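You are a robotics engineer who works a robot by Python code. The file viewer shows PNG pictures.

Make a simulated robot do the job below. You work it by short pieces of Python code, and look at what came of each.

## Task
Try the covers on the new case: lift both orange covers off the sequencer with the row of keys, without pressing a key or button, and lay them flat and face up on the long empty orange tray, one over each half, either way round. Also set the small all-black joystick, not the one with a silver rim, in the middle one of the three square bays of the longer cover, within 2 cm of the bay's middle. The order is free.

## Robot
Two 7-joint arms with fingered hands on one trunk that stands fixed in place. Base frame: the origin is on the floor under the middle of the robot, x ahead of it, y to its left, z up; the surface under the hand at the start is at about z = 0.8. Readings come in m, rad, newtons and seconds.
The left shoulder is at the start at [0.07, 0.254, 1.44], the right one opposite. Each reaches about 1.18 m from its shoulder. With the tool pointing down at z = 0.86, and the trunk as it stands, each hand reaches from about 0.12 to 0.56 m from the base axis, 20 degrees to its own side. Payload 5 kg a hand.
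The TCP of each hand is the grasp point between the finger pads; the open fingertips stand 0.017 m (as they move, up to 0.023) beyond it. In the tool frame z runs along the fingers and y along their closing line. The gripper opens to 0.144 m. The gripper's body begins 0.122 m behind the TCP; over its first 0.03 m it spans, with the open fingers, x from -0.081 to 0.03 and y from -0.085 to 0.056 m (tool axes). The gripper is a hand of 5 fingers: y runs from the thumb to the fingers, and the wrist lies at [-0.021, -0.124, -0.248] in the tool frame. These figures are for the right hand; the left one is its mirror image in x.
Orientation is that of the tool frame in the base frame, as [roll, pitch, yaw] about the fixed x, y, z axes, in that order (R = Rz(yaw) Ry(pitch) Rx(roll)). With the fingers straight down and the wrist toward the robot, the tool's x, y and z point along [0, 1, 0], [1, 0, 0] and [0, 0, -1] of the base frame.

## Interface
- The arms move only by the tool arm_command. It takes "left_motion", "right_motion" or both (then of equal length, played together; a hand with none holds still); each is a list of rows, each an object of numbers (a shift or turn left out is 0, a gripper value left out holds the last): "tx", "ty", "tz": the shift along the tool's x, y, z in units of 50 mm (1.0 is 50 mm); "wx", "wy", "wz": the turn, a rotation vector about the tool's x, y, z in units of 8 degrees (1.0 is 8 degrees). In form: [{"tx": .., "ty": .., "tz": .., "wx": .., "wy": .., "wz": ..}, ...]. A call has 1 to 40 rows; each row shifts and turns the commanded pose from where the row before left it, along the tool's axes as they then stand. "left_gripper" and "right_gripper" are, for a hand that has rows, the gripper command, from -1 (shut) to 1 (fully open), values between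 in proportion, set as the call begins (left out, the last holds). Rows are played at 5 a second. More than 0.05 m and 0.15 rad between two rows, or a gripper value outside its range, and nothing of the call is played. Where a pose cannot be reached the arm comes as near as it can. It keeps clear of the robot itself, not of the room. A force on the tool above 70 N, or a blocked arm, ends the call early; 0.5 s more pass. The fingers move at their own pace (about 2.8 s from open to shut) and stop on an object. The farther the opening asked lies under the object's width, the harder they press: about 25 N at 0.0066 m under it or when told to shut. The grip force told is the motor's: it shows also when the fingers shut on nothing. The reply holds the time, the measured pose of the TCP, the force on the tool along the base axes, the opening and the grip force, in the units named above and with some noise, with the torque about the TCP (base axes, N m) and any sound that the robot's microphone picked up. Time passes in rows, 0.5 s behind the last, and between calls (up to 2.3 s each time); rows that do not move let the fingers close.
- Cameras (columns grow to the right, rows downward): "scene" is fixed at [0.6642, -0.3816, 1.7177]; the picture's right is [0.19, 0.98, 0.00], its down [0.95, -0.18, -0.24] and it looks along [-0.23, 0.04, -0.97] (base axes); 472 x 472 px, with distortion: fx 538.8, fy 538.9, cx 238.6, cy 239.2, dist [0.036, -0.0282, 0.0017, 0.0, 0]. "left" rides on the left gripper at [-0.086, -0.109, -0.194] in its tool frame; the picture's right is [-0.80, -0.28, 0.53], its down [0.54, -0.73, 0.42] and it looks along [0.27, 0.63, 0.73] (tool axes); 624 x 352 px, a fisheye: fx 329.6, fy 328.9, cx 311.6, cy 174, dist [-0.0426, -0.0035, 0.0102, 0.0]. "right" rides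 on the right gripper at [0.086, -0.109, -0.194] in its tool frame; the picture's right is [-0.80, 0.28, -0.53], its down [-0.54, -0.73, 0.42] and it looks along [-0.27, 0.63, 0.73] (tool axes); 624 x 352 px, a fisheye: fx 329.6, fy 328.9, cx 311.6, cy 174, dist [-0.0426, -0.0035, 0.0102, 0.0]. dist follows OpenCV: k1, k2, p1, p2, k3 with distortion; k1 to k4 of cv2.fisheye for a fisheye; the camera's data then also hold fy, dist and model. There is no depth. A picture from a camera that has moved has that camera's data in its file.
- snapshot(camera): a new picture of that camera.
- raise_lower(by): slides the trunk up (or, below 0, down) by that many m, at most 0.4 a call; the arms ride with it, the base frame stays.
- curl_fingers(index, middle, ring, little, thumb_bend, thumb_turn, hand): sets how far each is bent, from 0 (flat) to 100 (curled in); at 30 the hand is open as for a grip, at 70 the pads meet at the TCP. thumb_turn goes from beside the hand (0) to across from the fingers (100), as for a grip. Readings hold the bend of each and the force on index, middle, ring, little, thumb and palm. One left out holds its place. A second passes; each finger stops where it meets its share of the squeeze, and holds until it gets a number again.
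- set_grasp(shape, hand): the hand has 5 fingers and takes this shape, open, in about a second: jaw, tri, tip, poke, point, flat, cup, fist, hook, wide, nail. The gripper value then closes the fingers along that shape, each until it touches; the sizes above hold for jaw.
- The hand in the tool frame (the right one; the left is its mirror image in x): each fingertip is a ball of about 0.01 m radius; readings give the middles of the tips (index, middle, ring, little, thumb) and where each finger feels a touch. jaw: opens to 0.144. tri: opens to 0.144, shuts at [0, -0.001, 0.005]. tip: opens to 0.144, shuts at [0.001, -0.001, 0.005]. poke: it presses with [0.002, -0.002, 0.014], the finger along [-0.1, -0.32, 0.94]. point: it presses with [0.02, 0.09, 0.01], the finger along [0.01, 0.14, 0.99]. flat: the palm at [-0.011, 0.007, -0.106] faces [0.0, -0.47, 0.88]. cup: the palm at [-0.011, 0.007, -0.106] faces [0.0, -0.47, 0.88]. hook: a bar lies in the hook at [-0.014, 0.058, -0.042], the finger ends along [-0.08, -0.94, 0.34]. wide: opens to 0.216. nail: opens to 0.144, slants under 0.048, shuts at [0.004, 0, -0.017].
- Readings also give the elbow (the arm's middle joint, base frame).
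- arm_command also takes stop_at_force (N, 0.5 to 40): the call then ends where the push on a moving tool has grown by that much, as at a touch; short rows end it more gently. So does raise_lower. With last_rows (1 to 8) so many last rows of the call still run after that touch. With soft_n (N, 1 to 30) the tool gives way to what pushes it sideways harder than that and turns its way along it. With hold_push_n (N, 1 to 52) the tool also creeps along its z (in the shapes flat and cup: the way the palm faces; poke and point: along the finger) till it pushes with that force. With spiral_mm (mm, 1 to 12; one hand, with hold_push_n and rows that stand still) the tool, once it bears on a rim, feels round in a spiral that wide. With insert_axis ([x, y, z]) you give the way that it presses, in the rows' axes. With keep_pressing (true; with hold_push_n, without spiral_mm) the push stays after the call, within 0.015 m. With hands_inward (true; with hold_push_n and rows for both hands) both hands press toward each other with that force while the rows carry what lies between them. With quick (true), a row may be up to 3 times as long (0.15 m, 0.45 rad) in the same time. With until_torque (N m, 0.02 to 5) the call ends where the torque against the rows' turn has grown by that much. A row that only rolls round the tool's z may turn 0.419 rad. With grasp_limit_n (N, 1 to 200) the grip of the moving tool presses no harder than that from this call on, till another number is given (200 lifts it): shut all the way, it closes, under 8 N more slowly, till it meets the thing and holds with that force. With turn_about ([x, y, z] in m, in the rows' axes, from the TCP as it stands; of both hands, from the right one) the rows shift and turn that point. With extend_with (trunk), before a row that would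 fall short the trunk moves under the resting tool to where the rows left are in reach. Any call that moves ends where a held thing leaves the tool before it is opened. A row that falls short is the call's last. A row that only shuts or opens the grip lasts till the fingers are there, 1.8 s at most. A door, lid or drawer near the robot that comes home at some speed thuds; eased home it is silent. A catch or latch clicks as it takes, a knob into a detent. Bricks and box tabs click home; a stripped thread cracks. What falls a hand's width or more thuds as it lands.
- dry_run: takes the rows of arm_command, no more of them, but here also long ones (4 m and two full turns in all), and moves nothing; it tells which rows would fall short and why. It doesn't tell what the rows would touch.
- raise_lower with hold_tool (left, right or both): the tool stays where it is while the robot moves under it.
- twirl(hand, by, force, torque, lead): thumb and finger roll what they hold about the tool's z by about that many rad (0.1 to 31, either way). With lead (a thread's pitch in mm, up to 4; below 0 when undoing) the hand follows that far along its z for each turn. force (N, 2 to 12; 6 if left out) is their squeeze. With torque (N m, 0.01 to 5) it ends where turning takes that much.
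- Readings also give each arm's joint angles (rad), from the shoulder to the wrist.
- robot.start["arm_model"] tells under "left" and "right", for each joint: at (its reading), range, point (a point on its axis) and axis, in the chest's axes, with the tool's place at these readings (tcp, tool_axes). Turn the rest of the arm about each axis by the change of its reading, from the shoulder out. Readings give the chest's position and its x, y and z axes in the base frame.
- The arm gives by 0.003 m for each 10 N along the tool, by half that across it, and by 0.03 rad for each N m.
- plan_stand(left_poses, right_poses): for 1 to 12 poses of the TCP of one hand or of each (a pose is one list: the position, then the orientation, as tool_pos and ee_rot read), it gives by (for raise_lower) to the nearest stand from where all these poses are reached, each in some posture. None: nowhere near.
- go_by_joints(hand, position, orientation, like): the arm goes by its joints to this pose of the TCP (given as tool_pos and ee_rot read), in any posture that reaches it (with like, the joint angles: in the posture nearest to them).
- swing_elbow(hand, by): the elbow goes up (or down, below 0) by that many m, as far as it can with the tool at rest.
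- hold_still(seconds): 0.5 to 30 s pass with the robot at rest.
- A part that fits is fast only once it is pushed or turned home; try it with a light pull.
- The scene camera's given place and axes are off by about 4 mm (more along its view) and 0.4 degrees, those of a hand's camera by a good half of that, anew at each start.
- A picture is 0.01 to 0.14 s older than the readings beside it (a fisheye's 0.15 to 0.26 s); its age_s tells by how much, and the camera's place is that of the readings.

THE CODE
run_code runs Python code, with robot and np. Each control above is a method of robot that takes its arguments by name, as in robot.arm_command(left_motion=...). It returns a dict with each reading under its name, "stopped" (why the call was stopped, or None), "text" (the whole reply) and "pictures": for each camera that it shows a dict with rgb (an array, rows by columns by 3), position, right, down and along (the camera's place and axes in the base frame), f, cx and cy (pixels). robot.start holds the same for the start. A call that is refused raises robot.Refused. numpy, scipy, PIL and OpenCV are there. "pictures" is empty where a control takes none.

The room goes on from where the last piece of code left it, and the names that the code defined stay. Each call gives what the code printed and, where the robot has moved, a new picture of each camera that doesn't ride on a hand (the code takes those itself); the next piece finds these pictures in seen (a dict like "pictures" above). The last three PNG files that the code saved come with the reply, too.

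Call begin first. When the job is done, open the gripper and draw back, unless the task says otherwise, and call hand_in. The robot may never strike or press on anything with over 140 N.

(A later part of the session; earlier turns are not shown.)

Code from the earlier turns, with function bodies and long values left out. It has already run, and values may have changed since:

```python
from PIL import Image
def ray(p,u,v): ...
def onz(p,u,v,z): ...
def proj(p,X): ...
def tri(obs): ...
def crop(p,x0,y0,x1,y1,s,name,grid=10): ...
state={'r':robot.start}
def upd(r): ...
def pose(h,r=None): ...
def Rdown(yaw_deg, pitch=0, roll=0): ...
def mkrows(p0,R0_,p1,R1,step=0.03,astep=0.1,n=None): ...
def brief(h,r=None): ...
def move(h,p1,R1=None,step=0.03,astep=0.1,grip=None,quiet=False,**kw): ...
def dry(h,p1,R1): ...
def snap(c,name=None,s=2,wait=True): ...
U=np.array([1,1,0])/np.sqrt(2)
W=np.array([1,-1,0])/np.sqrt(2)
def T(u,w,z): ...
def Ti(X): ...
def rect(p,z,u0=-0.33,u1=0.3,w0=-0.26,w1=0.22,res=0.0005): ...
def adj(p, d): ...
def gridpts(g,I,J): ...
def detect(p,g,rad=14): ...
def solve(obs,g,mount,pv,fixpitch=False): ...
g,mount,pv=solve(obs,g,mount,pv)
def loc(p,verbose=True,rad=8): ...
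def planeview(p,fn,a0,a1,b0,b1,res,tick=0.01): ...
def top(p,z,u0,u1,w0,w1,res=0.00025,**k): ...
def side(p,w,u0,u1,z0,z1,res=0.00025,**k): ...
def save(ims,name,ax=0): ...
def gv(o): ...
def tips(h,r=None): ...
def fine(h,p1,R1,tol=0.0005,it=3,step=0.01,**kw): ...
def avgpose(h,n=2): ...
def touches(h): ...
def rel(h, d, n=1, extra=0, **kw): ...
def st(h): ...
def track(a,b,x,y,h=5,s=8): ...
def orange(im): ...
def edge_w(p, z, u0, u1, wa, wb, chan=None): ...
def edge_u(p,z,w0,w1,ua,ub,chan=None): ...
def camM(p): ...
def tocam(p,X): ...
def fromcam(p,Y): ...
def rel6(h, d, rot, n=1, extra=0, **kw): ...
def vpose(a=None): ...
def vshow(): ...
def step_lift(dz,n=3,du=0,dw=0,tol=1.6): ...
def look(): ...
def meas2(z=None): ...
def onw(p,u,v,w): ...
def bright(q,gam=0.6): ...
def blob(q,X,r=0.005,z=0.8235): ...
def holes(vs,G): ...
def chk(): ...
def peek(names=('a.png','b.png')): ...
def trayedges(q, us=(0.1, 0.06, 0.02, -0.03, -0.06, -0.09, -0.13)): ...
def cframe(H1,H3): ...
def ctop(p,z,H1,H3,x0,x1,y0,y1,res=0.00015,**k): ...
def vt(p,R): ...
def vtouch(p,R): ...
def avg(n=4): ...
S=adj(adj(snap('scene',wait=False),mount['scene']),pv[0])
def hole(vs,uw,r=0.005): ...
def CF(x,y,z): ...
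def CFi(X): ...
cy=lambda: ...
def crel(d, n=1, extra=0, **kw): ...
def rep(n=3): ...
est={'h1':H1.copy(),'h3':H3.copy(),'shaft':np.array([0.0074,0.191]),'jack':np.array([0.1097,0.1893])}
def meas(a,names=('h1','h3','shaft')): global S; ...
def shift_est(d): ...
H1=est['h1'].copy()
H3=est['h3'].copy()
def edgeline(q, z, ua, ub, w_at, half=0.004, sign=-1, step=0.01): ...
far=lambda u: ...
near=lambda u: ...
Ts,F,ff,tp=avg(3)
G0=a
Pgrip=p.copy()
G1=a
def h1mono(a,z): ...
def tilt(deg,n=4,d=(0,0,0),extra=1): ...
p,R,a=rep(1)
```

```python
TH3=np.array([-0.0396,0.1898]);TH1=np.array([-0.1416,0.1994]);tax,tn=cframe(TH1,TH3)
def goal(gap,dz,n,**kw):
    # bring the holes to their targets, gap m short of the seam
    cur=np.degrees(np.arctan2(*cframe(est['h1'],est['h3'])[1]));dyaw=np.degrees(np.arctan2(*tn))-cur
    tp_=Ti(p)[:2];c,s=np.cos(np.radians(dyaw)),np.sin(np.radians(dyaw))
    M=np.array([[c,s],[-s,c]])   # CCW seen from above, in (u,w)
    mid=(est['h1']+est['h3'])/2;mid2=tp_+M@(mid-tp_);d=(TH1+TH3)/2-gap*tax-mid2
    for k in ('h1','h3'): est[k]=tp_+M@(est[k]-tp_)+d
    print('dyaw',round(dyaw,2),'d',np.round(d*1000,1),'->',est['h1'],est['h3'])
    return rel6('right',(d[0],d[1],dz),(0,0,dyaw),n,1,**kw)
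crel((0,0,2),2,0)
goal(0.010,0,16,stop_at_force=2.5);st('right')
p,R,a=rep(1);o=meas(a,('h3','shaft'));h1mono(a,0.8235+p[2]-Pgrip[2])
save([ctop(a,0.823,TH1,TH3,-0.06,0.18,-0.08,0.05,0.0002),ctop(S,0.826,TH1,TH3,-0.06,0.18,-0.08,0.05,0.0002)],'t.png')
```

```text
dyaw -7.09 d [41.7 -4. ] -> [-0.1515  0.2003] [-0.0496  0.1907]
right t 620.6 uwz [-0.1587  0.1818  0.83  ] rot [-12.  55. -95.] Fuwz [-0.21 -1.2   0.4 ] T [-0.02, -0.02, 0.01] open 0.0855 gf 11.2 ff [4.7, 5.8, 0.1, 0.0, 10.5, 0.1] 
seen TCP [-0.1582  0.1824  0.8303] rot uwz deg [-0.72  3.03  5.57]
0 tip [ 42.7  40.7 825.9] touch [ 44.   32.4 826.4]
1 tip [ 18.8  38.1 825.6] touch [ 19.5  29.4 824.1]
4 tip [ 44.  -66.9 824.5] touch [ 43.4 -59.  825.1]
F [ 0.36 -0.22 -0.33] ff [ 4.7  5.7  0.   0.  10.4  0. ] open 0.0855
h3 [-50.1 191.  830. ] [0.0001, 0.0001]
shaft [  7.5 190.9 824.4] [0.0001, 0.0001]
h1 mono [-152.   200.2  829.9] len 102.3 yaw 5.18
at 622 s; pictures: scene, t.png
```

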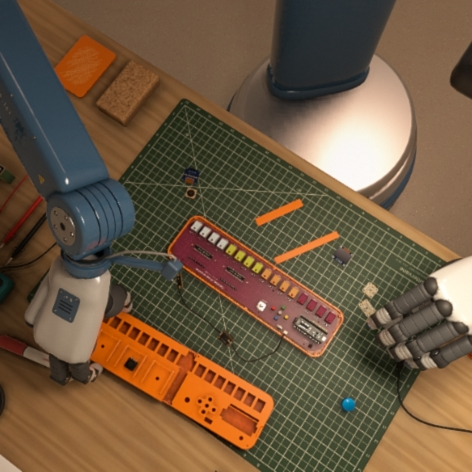

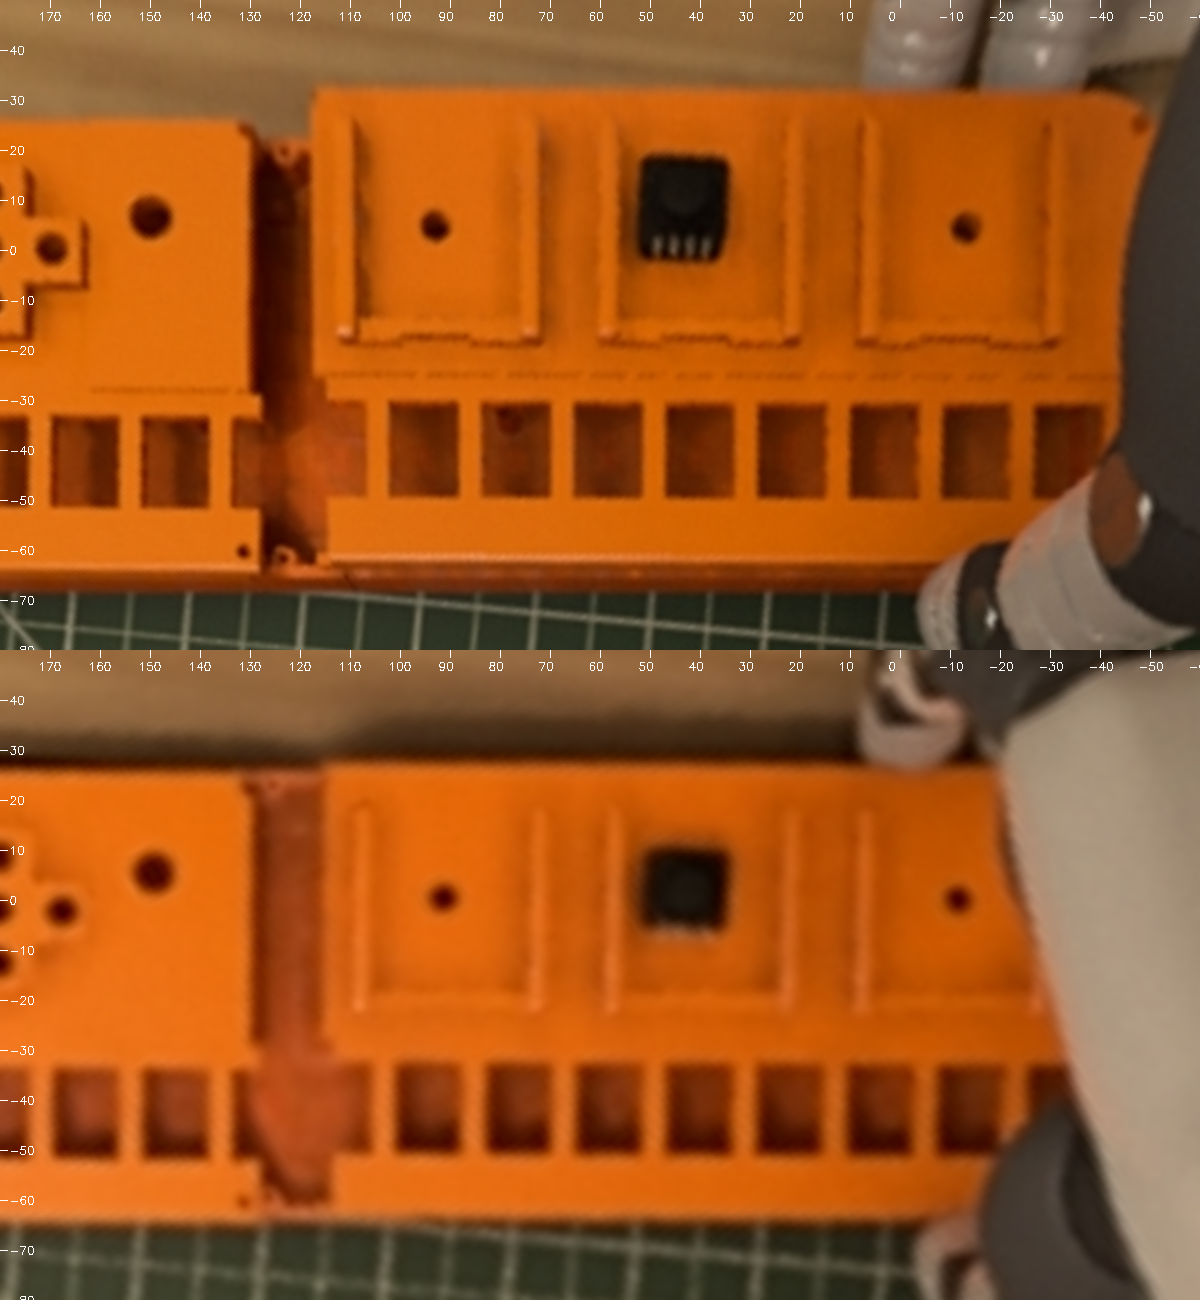

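```python
goal(0.0,-0.0015,7,stop_at_force=2.5);st('right')
p,R,a=rep(1);o=meas(a,('h1','h3','shaft'));h1mono(a,0.8235+p[2]-Pgrip[2])
save([ctop(a,0.823,TH1,TH3,-0.06,0.18,-0.08,0.05,0.0002),ctop(S,0.826,TH1,TH3,-0.06,0.18,-0.08,0.05,0.0002)],'t.png')
```

```text
dyaw 0.2 d [10.4 -0.8] -> [-0.1415  0.1994] [-0.0397  0.1898]
right t 623.8 uwz [-0.1479  0.1814  0.8298] rot [-13.  54. -97.] Fuwz [-0.21 -0.35 -0.7 ] T [0.04, 0.05, 0.04] open 0.0855 gf 11.0 ff [4.8, 5.7, 0.0, 0.0, 10.6, 0.0] 
seen TCP [-0.1479  0.1811  0.829 ] rot uwz deg [-0.69  2.99  5.54]
0 tip [ 53.1  41.6 824.6] touch [ 55.2  33.6 824.3]
1 tip [ 29.1  39.1 824.3] touch [ 30.   31.4 822.7]
4 tip [ 54.4 -65.9 823.3] touch [ 53.5 -58.1 824.5]
F [ 0.04 -0.07 -0.53] ff [ 4.9  5.7  0.   0.1 10.6  0. ] open 0.0855
h1 [-141.7  198.9  828.6] [0.0001, 0.0001]
h3 [-39.8 189.8 828.5] [0.0001, 0.0001]
shaft [  7.5 190.9 824.3] [0.0001, 0.0001]
h1 mono [-141.7  198.9  828.6] len 102.3 yaw 5.13
at 625 s; pictures: scene, t.png
```

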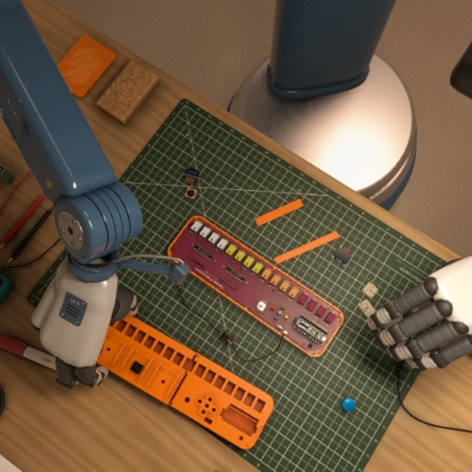

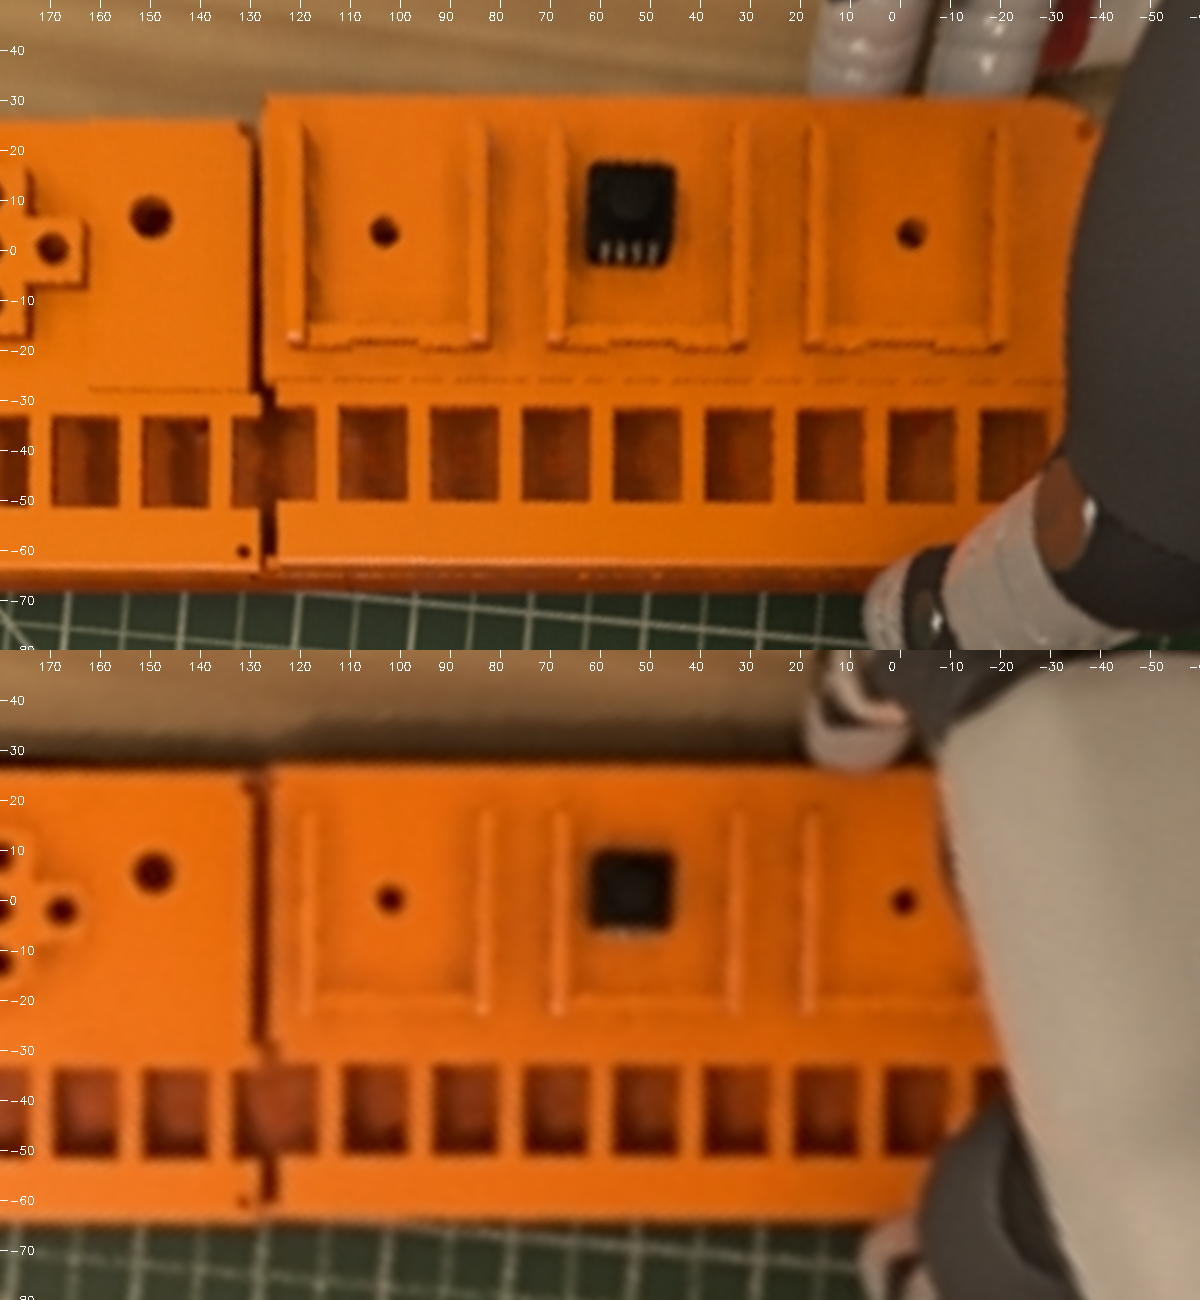

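```python
tilt(-2.2,5,(0,0.0003,-0.002));st('right')
p,R,a=rep(1);o=meas(a,('h1','h3','shaft'))
dz=max(-0.003,0.8243-o['h1'][2]);print(dz)
tilt(-0.6,5,(0,0,dz));st('right')
p,R,a=rep(3);o=meas(a,('h1','h3','shaft'))
save([ctop(a,0.823,TH1,TH3,-0.06,0.18,-0.08,0.05,0.0002),ctop(S,0.823,TH1,TH3,-0.06,0.18,-0.08,0.05,0.0002)],'t.png')
```

```text
right t 626.1 uwz [-0.147   0.1828  0.8273] rot [ -12.   12. -103.] Fuwz [ 0.28 -0.28  1.2 ] T [0.02, 0.06, -0.03] open 0.0855 gf 10.7 ff [4.9, 5.6, 0.1, 0.1, 10.4, 0.0] 
seen TCP [-0.1476  0.1814  0.827 ] rot uwz deg [-0.61  0.7   5.95]
0 tip [ 53.5  41.9 821.9] touch [ 55.3  33.6 821.3]
1 tip [ 29.5  39.6 822.6] touch [ 30.8  31.2 821.7]
4 tip [ 54.  -65.6 821.4] touch [ 52.7 -58.5 821.7]
F [0.69 0.27 0.72] ff [ 5.   5.7  0.1  0.  10.3  0. ] open 0.0855
h1 [-142.   199.4  826.2] [0.0002, 0.0002]
h3 [-39.6 189.3 826.7] [0.0, 0.0]
shaft [  7.5 190.9 824.2] [0.0, 0.0]
-0.001928949056039686
right t 628.4 uwz [-0.1485  0.1817  0.8261] rot [ -10.    4. -105.] Fuwz [-0.42 -0.42  2.1 ] T [0.12, 0.13, -0.02] open 0.0855 gf 11.0 ff [4.9, 5.6, 0.0, 0.1, 10.2, 0.0] 
seen TCP [-0.1472  0.1814  0.826 ] rot uwz deg [-0.56  0.25  6.  ]
0 tip [ 53.9  42.  820.8] touch [ 55.6  33.7 820.7]
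1 tip [ 29.9  39.7 821.6] touch [ 30.9  31.7 820.8]
4 tip [ 54.3 -65.5 820.5] touch [ 52.9 -57.7 822. ]
F [-0.57  0.18  2.61] ff [ 4.9  5.6  0.   0.  10.3  0. ] open 0.0855
h1 [-141.7  199.8  825.1] [0.0002, 0.0002]
h3 [-39.3 189.1 826.1] [0.0001, 0.0001]
shaft [  7.5 190.9 824.2] [0.0001, 0.0001]
at 630 s; pictures: scene, t.png
```

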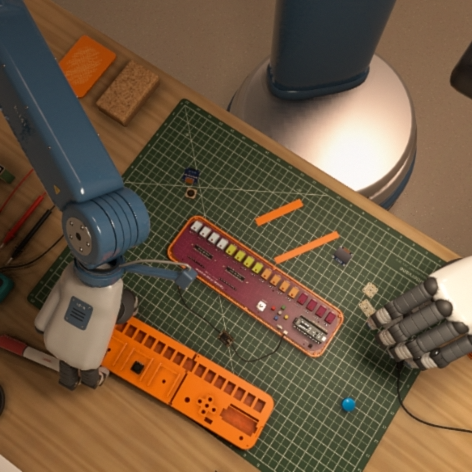

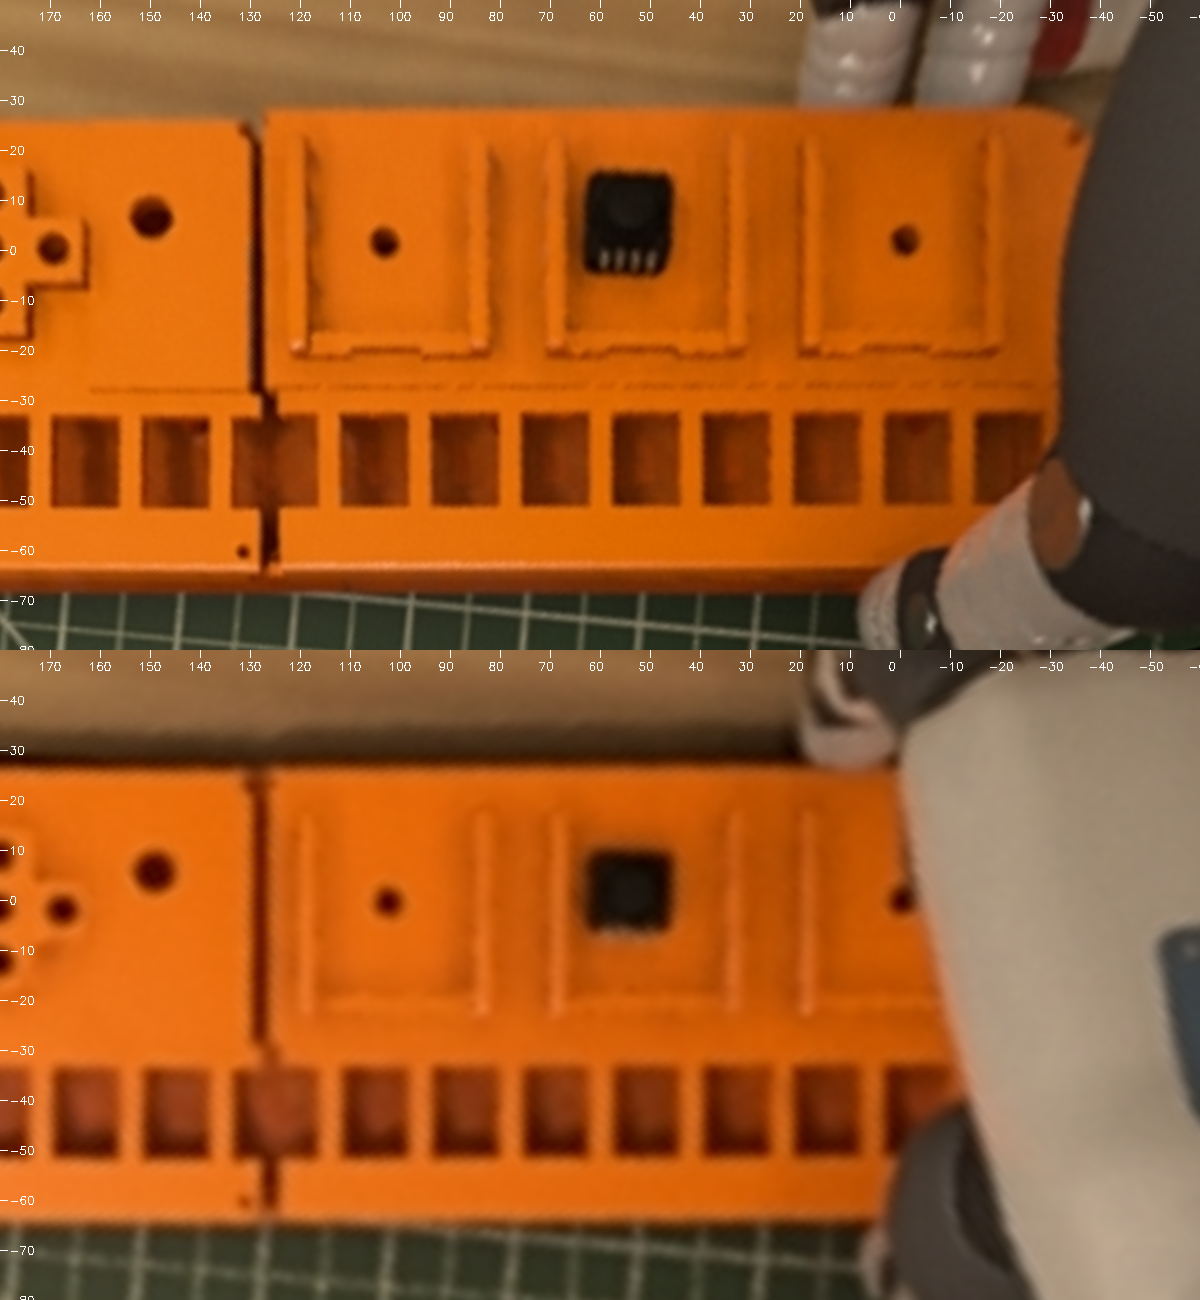

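```python
def ftq(n=3):
    Fs=[];Tq=[]
    for i in range(n):
        r=upd(robot.hold_still(seconds=0.5));Fs.append(r.get('right_mean force',r['right_force']));Tq.append(r['right_ft_torque'])
    F=np.mean(Fs,0);Q=np.mean(Tq,0);print('F uwz',np.round([F@U,F@W,F[2]],2),'Q uwz',np.round([Q@U,Q@W,Q[2]],3))
rel6('right',(0,0,-0.0002),(1.2*tax[0],1.2*tax[1],0),4,1);ftq()
p,R,a=rep(1);o=meas(a,('h1','h3','shaft'))
save([ctop(a,0.823,TH1,TH3,-0.06,0.18,-0.08,0.05,0.0002),ctop(S,0.823,TH1,TH3,-0.06,0.18,-0.08,0.05,0.0002)],'t.png')
```

```text
F uwz [ 0.45 -0.5   1.47] Q uwz [ 0.09   0.009 -0.007]
seen TCP [-0.1473  0.1816  0.8258] rot uwz deg [ 0.61 -0.02  6.01]
0 tip [ 53.7  42.  819.5] touch [ 56.2  34.7 819.1]
1 tip [ 30.6  37.6 820.4] touch [ 30.9  31.  819.9]
4 tip [ 54.2 -65.5 821.4] touch [ 52.1 -57.9 821.6]
F [-0.08 -0.25  1.44] ff [ 4.8  5.4  0.1  0.  10.4  0.1] open 0.0854
h1 [-141.5  199.6  824.9] [0.0001, 0.0001]
h3 [-39.3 189.5 825.1] [0.0, 0.0]
shaft [  7.5 190.9 824.4] [0.0, 0.0]
at 634 s; pictures: scene, t.png
```

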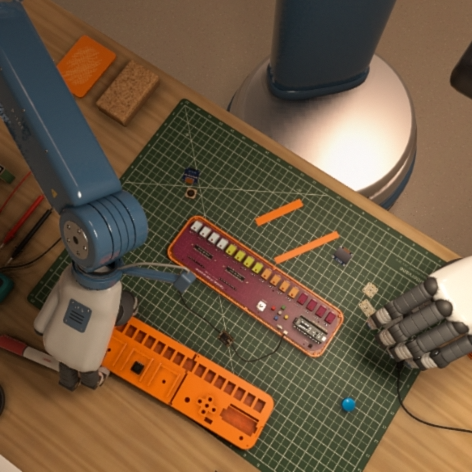

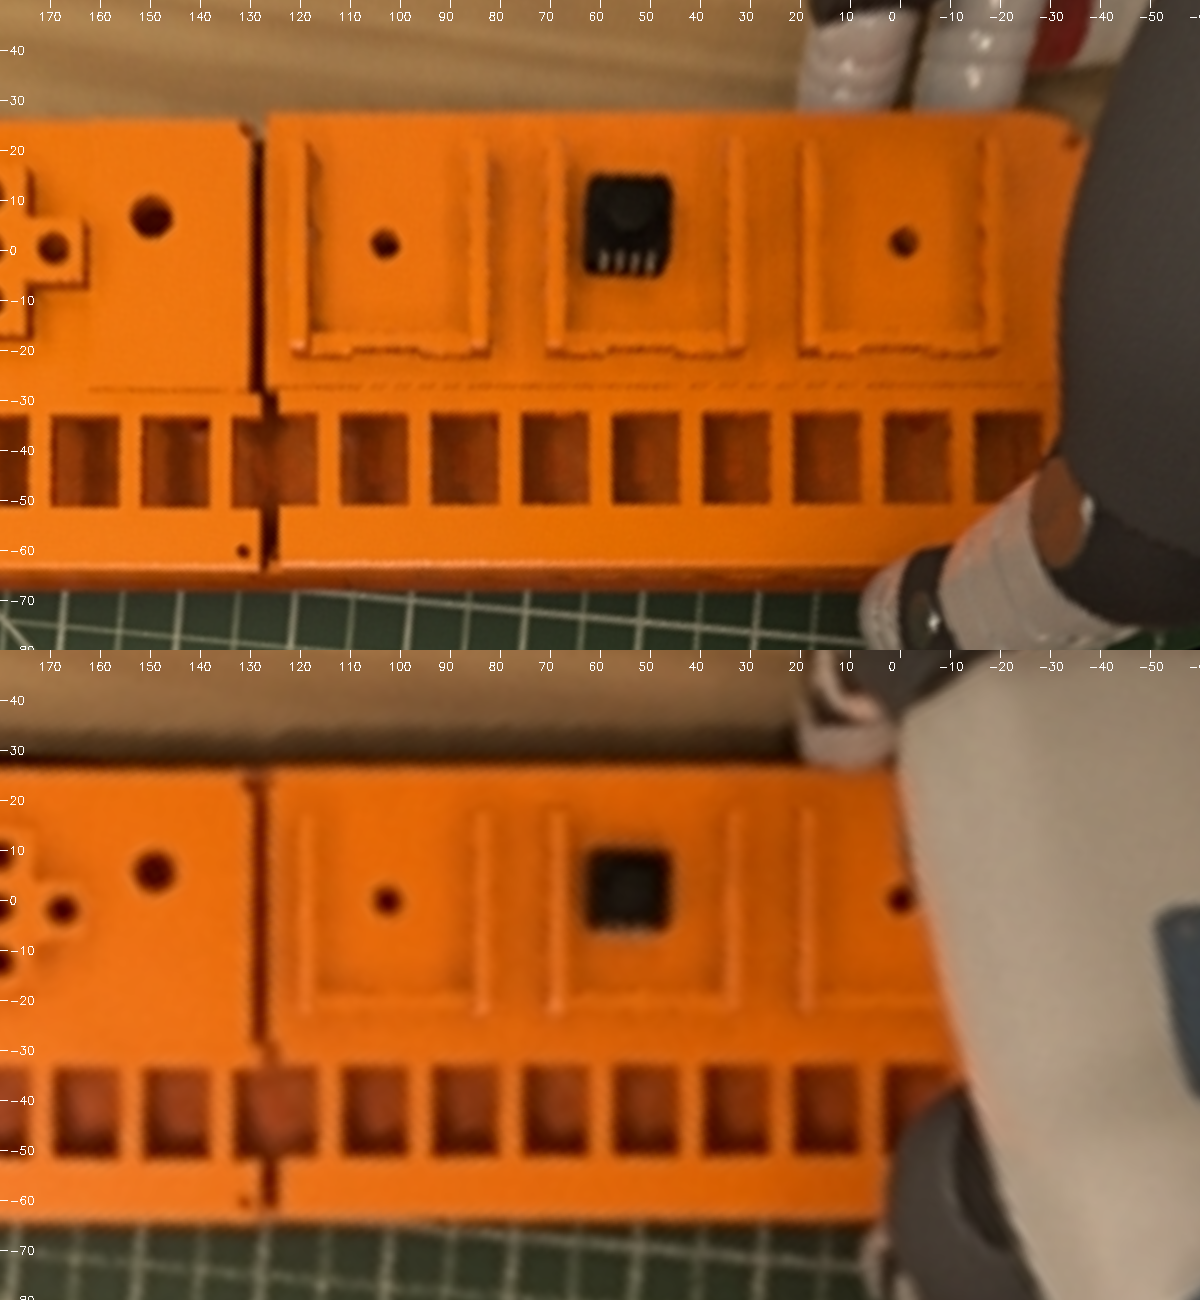

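```python
rel6('right',(0,0,0),(0.6*tax[0],0.6*tax[1],0),3,1);ftq(2)
rel('right',(0,0,0),1,6,right_gripper=-1,grasp_limit_n=6)
rel('right',(0,0,0),1,6,right_gripper=-1,grasp_limit_n=3);ftq(2)
p,R,a=rep(1);o=meas(a,('h1','h3','shaft'))
```

```text
F uwz [-0.28  0.07  1.33] Q uwz [ 0.095 -0.004 -0.005]
F uwz [0.27 0.11 0.63] Q uwz [ 0.049 -0.014 -0.005]
seen TCP [-0.1472  0.1819  0.825 ] rot uwz deg [0.91 0.18 6.07]
0 tip [ 54.2  42.6 818. ] touch [ 54.4  34.  817.9]
1 tip [ 29.9  39.6 818.4] touch [ 30.3  30.7 818.5]
4 tip [ 53.8 -66.6 821.6] touch [ 53.2 -57.2 821.6]
F [0.1  0.3  0.38] ff [1.6 2.1 0.1 0.  3.6 0. ] open 0.0861
h1 [-141.7  199.7  823.9] [0.0001, 0.0001]
h3 [-39.5 189.5 824.7] [0.0001, 0.0001]
shaft [  7.5 190.9 824.5] [0.0001, 0.0001]
at 641 s; pictures: scene
```

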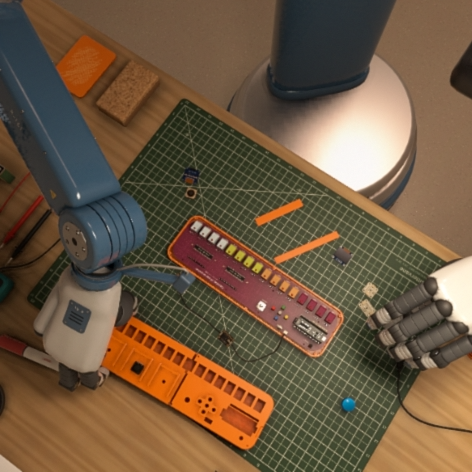

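```python
rel('right',(0,0,0),1,8,right_gripper=gv(0.102));st('right');touches('right')
p,R,a=rep(1);o=meas(a,('h1','h3','shaft'))
if max(state['r']['right_finger forces'])<0.3:
    rel('right',(0,0,0.016),5,0,stop_at_force=2);st('right')
    if not state['r']['stopped']: rel('right',(0,0,0.05),4,0);st('right')
    p,R,a=vshow();o=meas(a,('h3','shaft'))
Image.fromarray(a['rgb']).resize((1248,704),Image.BICUBIC).save('r.png')
```

```text
right t 643.9 uwz [-0.1481  0.1826  0.8246] rot [  15.   -1. -105.] Fuwz [-0.09  0.05  0.15] T [0.02, 0.04, 0.01] open 0.1021 gf 0.1 ff [0.0, 0.0, 0.1, 0.0, 0.0, 0.0] 
touch None
seen TCP [-0.1472  0.1819  0.8248] rot uwz deg [0.83 0.18 6.07]
F [-0.16  0.18 -0.24] ff [0.1 0.1 0.  0.  0.1 0. ] open 0.1021
h1 [-141.8  199.6  824. ] [0.0002, 0.0002]
h3 [-39.5 189.4 824.7] [0.0, 0.0]
shaft [  7.5 190.8 824.5] [0.0001, 0.0001]
right t 646.2 uwz [-0.1469  0.1831  0.8409] rot [  15.   -1. -105.] Fuwz [-0.07 -0.07  0.1 ] T [-0.03, 0.01, 0.03] open 0.1021 gf 0.1 ff [0.0, 0.0, 0.0, 0.0, 0.0, 0.0] 
right t 647.5 uwz [-0.1473  0.1822  0.8915] rot [  18.   -2. -104.] Fuwz [-0.42 -0.57  0.2 ] T [0.01, 0.05, -0.02] open 0.1021 gf 0.0 ff [0.0, 0.0, 0.0, 0.0, 0.1, 0.1] 
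seen TCP [-0.1466  0.1825  0.8904] rot uwz deg [ 1.23 -0.2   5.98]
h3 [-39.5 189.4 824.6] [0.0001, 0.0001]
shaft [  7.5 190.9 824.3] [0.0, 0.0]
at 648 s; pictures: scene, r.png
```

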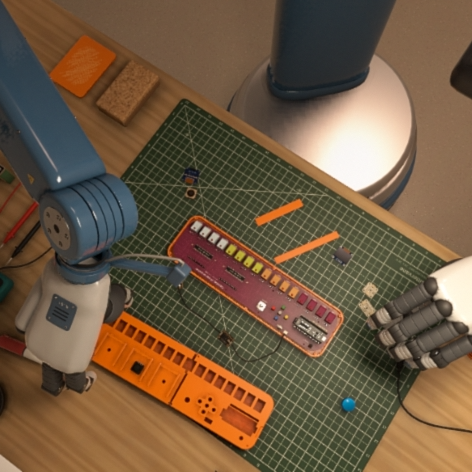

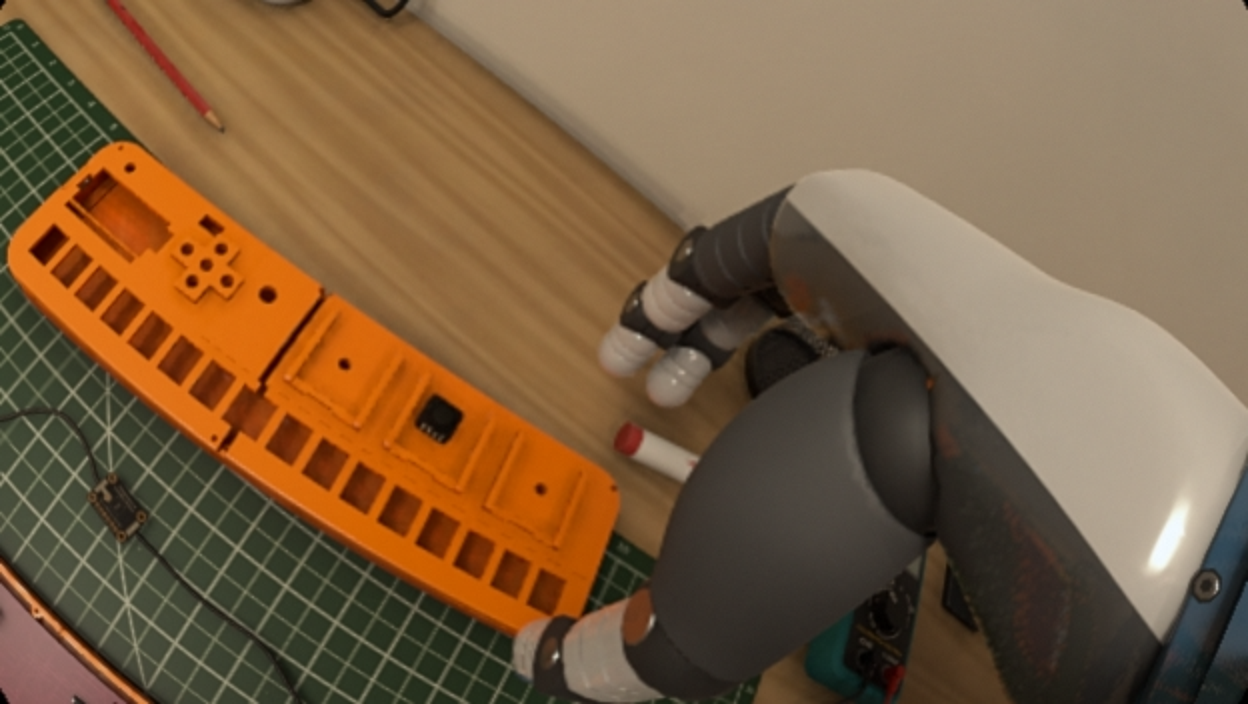

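```python
F1=a
rel('right',(0,0,0.10),5,0);st('right')
move('right',np.array([0.40,-0.55,1.03]),Rdown(60),step=0.025,astep=0.08,grip=1)
pl,Rl=pose('left')
move('left',pl+np.array([0,0,0.13]),Rl,step=0.02)
move('left',np.array([0.50,0.02,1.05]),Rl,step=0.025,grip=1)
upd(robot.hold_still(seconds=3));st('right');st('left')
S=adj(adj(snap('scene',wait=False),mount['scene']),pv[0])
s0=robot.start['pictures']['scene']['rgb']
save([np.array(Image.fromarray(x).resize((850,850),Image.BICUBIC)) for x in (s0,S['rgb'])],'cmp.png',1)
save([ctop(S,0.823,TH1,TH3,-0.06,0.29,-0.08,0.05,0.0003),ctop(F1,0.824,TH1,TH3,-0.06,0.29,-0.08,0.05,0.0003)],'t.png')
for n in ('h1','h3','shaft','jack'):
    X,e=hole((F1,S),est[n],0.006 if n=='shaft' else 0.005);print(n,np.round(Ti(X)*1000,1),e)
```

```text
right t 649.5 uwz [-0.1482  0.1817  0.9914] rot [  20.   -3. -105.] Fuwz [0.78 0.35 0.5 ] T [0.02, 0.08, 0.03] open 0.1021 gf 0.2 ff [0.1, 0.0, 0.0, 0.0, 0.0, 0.0] 
right t 651.5 pos [0.3996, -0.5501, 1.0308] rot [179.8  -0.2  59.9] F [0.3, 0.9, -0.5] T [-0.01, -0.01, 0.0] open 0.1361 gf 0.1 ff [0.1, 0.0, 0.0, 0.0, 0.0, 0.0] stop None
left t 653.4 pos [0.6306, -0.1559, 1.0339] rot [135.1  -0.1  18.1] F [0.0, -0.1, 0.5] T [0.02, -0.01, 0.0] open 0.0136 gf 0.1 ff [0.0, 0.1, 0.0, 0.1, 0.0, 0.0] stop None
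left t 655.8 pos [0.5037, 0.0213, 1.0504] rot [134.8  -0.1  18.2] F [-0.2, -1.0, 0.1] T [-0.02, 0.02, -0.05] open 0.1361 gf 0.1 ff [0.0, 0.1, 0.0, 0.0, 0.0, 0.0] stop None
right t 658.9 uwz [-0.2546  0.0462  1.0313] rot [  -0.    1. -261.] Fuwz [-0.11  0.06 -0.05] T [0.01, 0.03, 0.01] open 0.1361 gf 0.1 ff [0.0, 0.0, 0.0, 0.1, 0.1, 0.1] 
left t 658.9 uwz [ 0.2225 -0.2855  1.0506] rot [-773. -184.  445.] Fuwz [-0.    0.16 -0.13] T [0.01, 0.0, -0.01] open 0.1429 gf 0.1 ff [0.0, 0.0, 0.0, 0.1, 0.1, 0.0] 
h1 [-141.4  199.2  824.7] [0.0, 0.0]
h3 [-39.5 189.4 824.6] [0.0001, 0.0001]
shaft [  7.5 190.9 824.3] [0.0, 0.0]
jack [109.5 189.8 823.2] [0.0, 0.0]
at 659 s; pictures: scene, cmp.png, t.png
```

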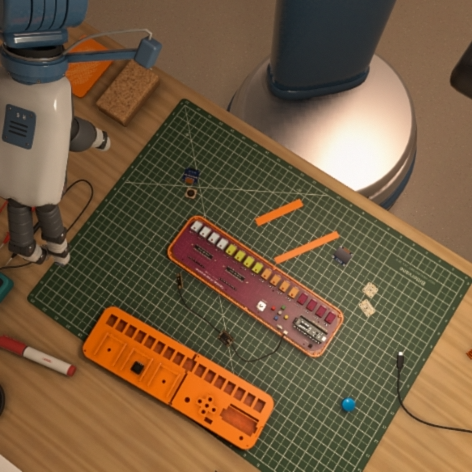

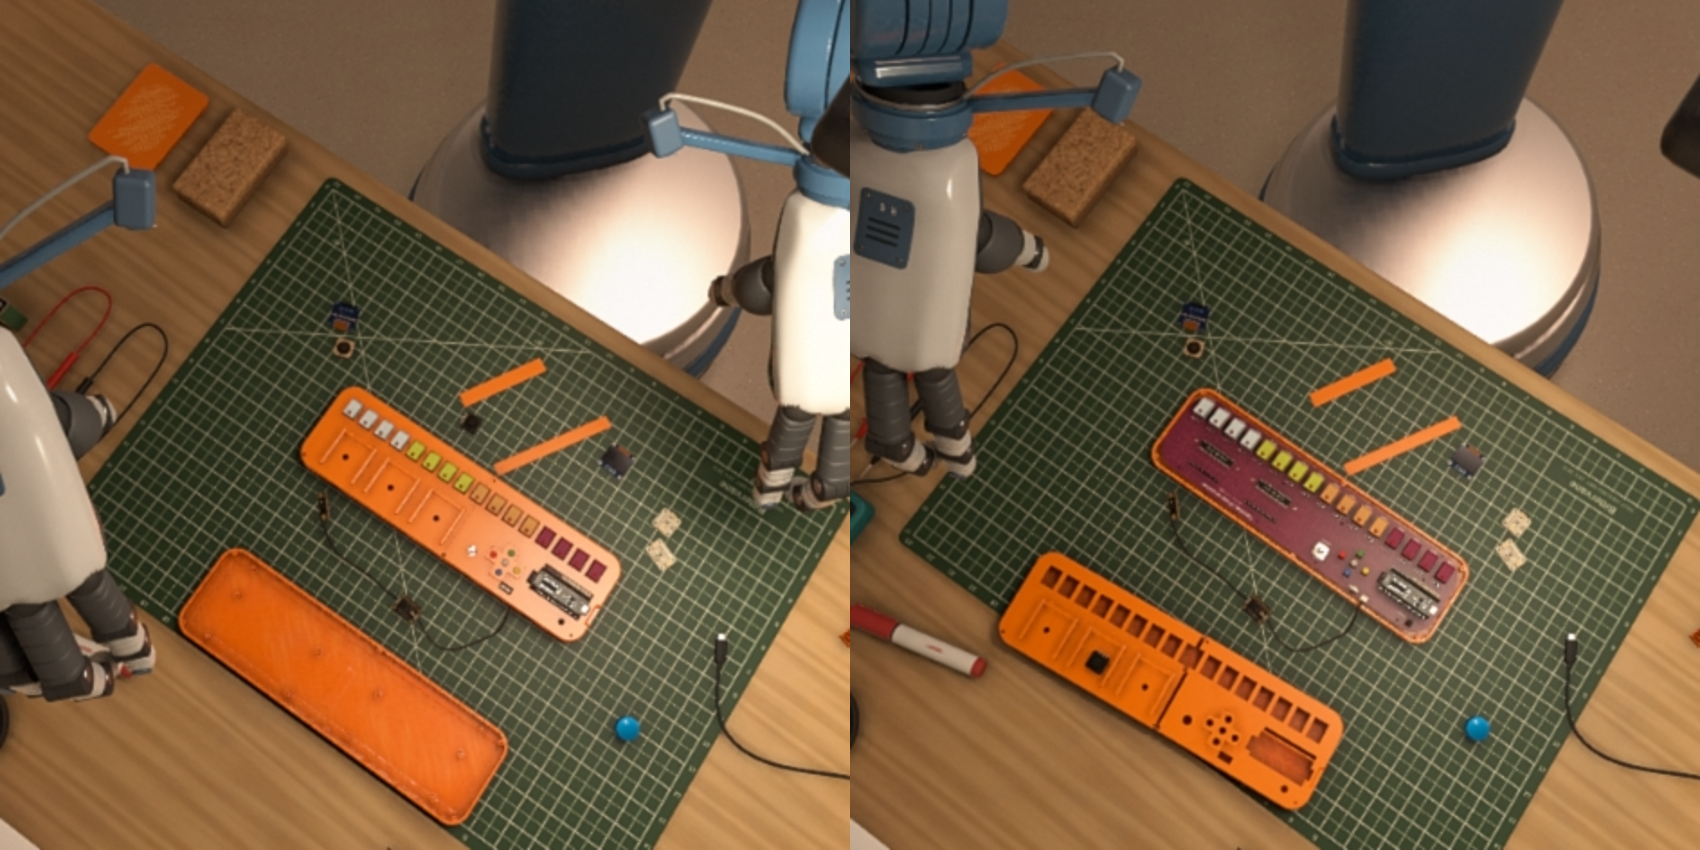

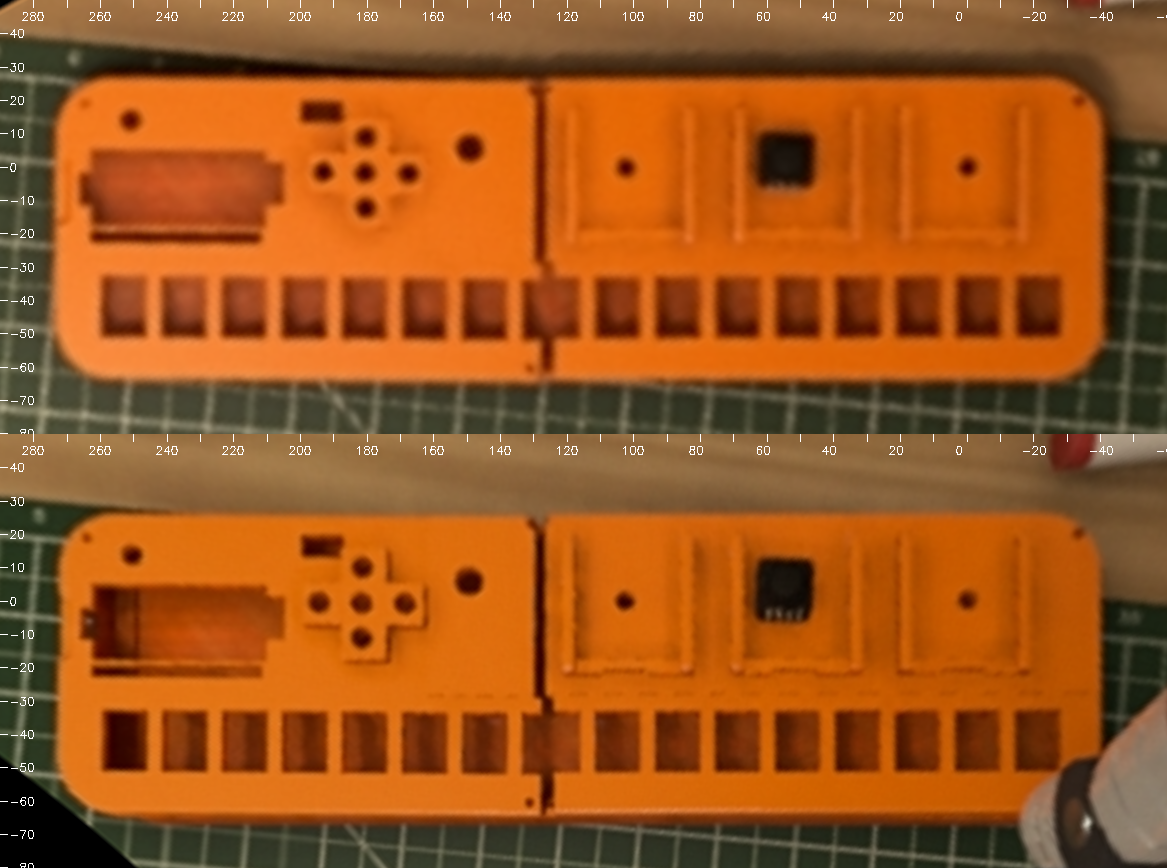

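Request:
hand_in()

```text
Handed in.
```

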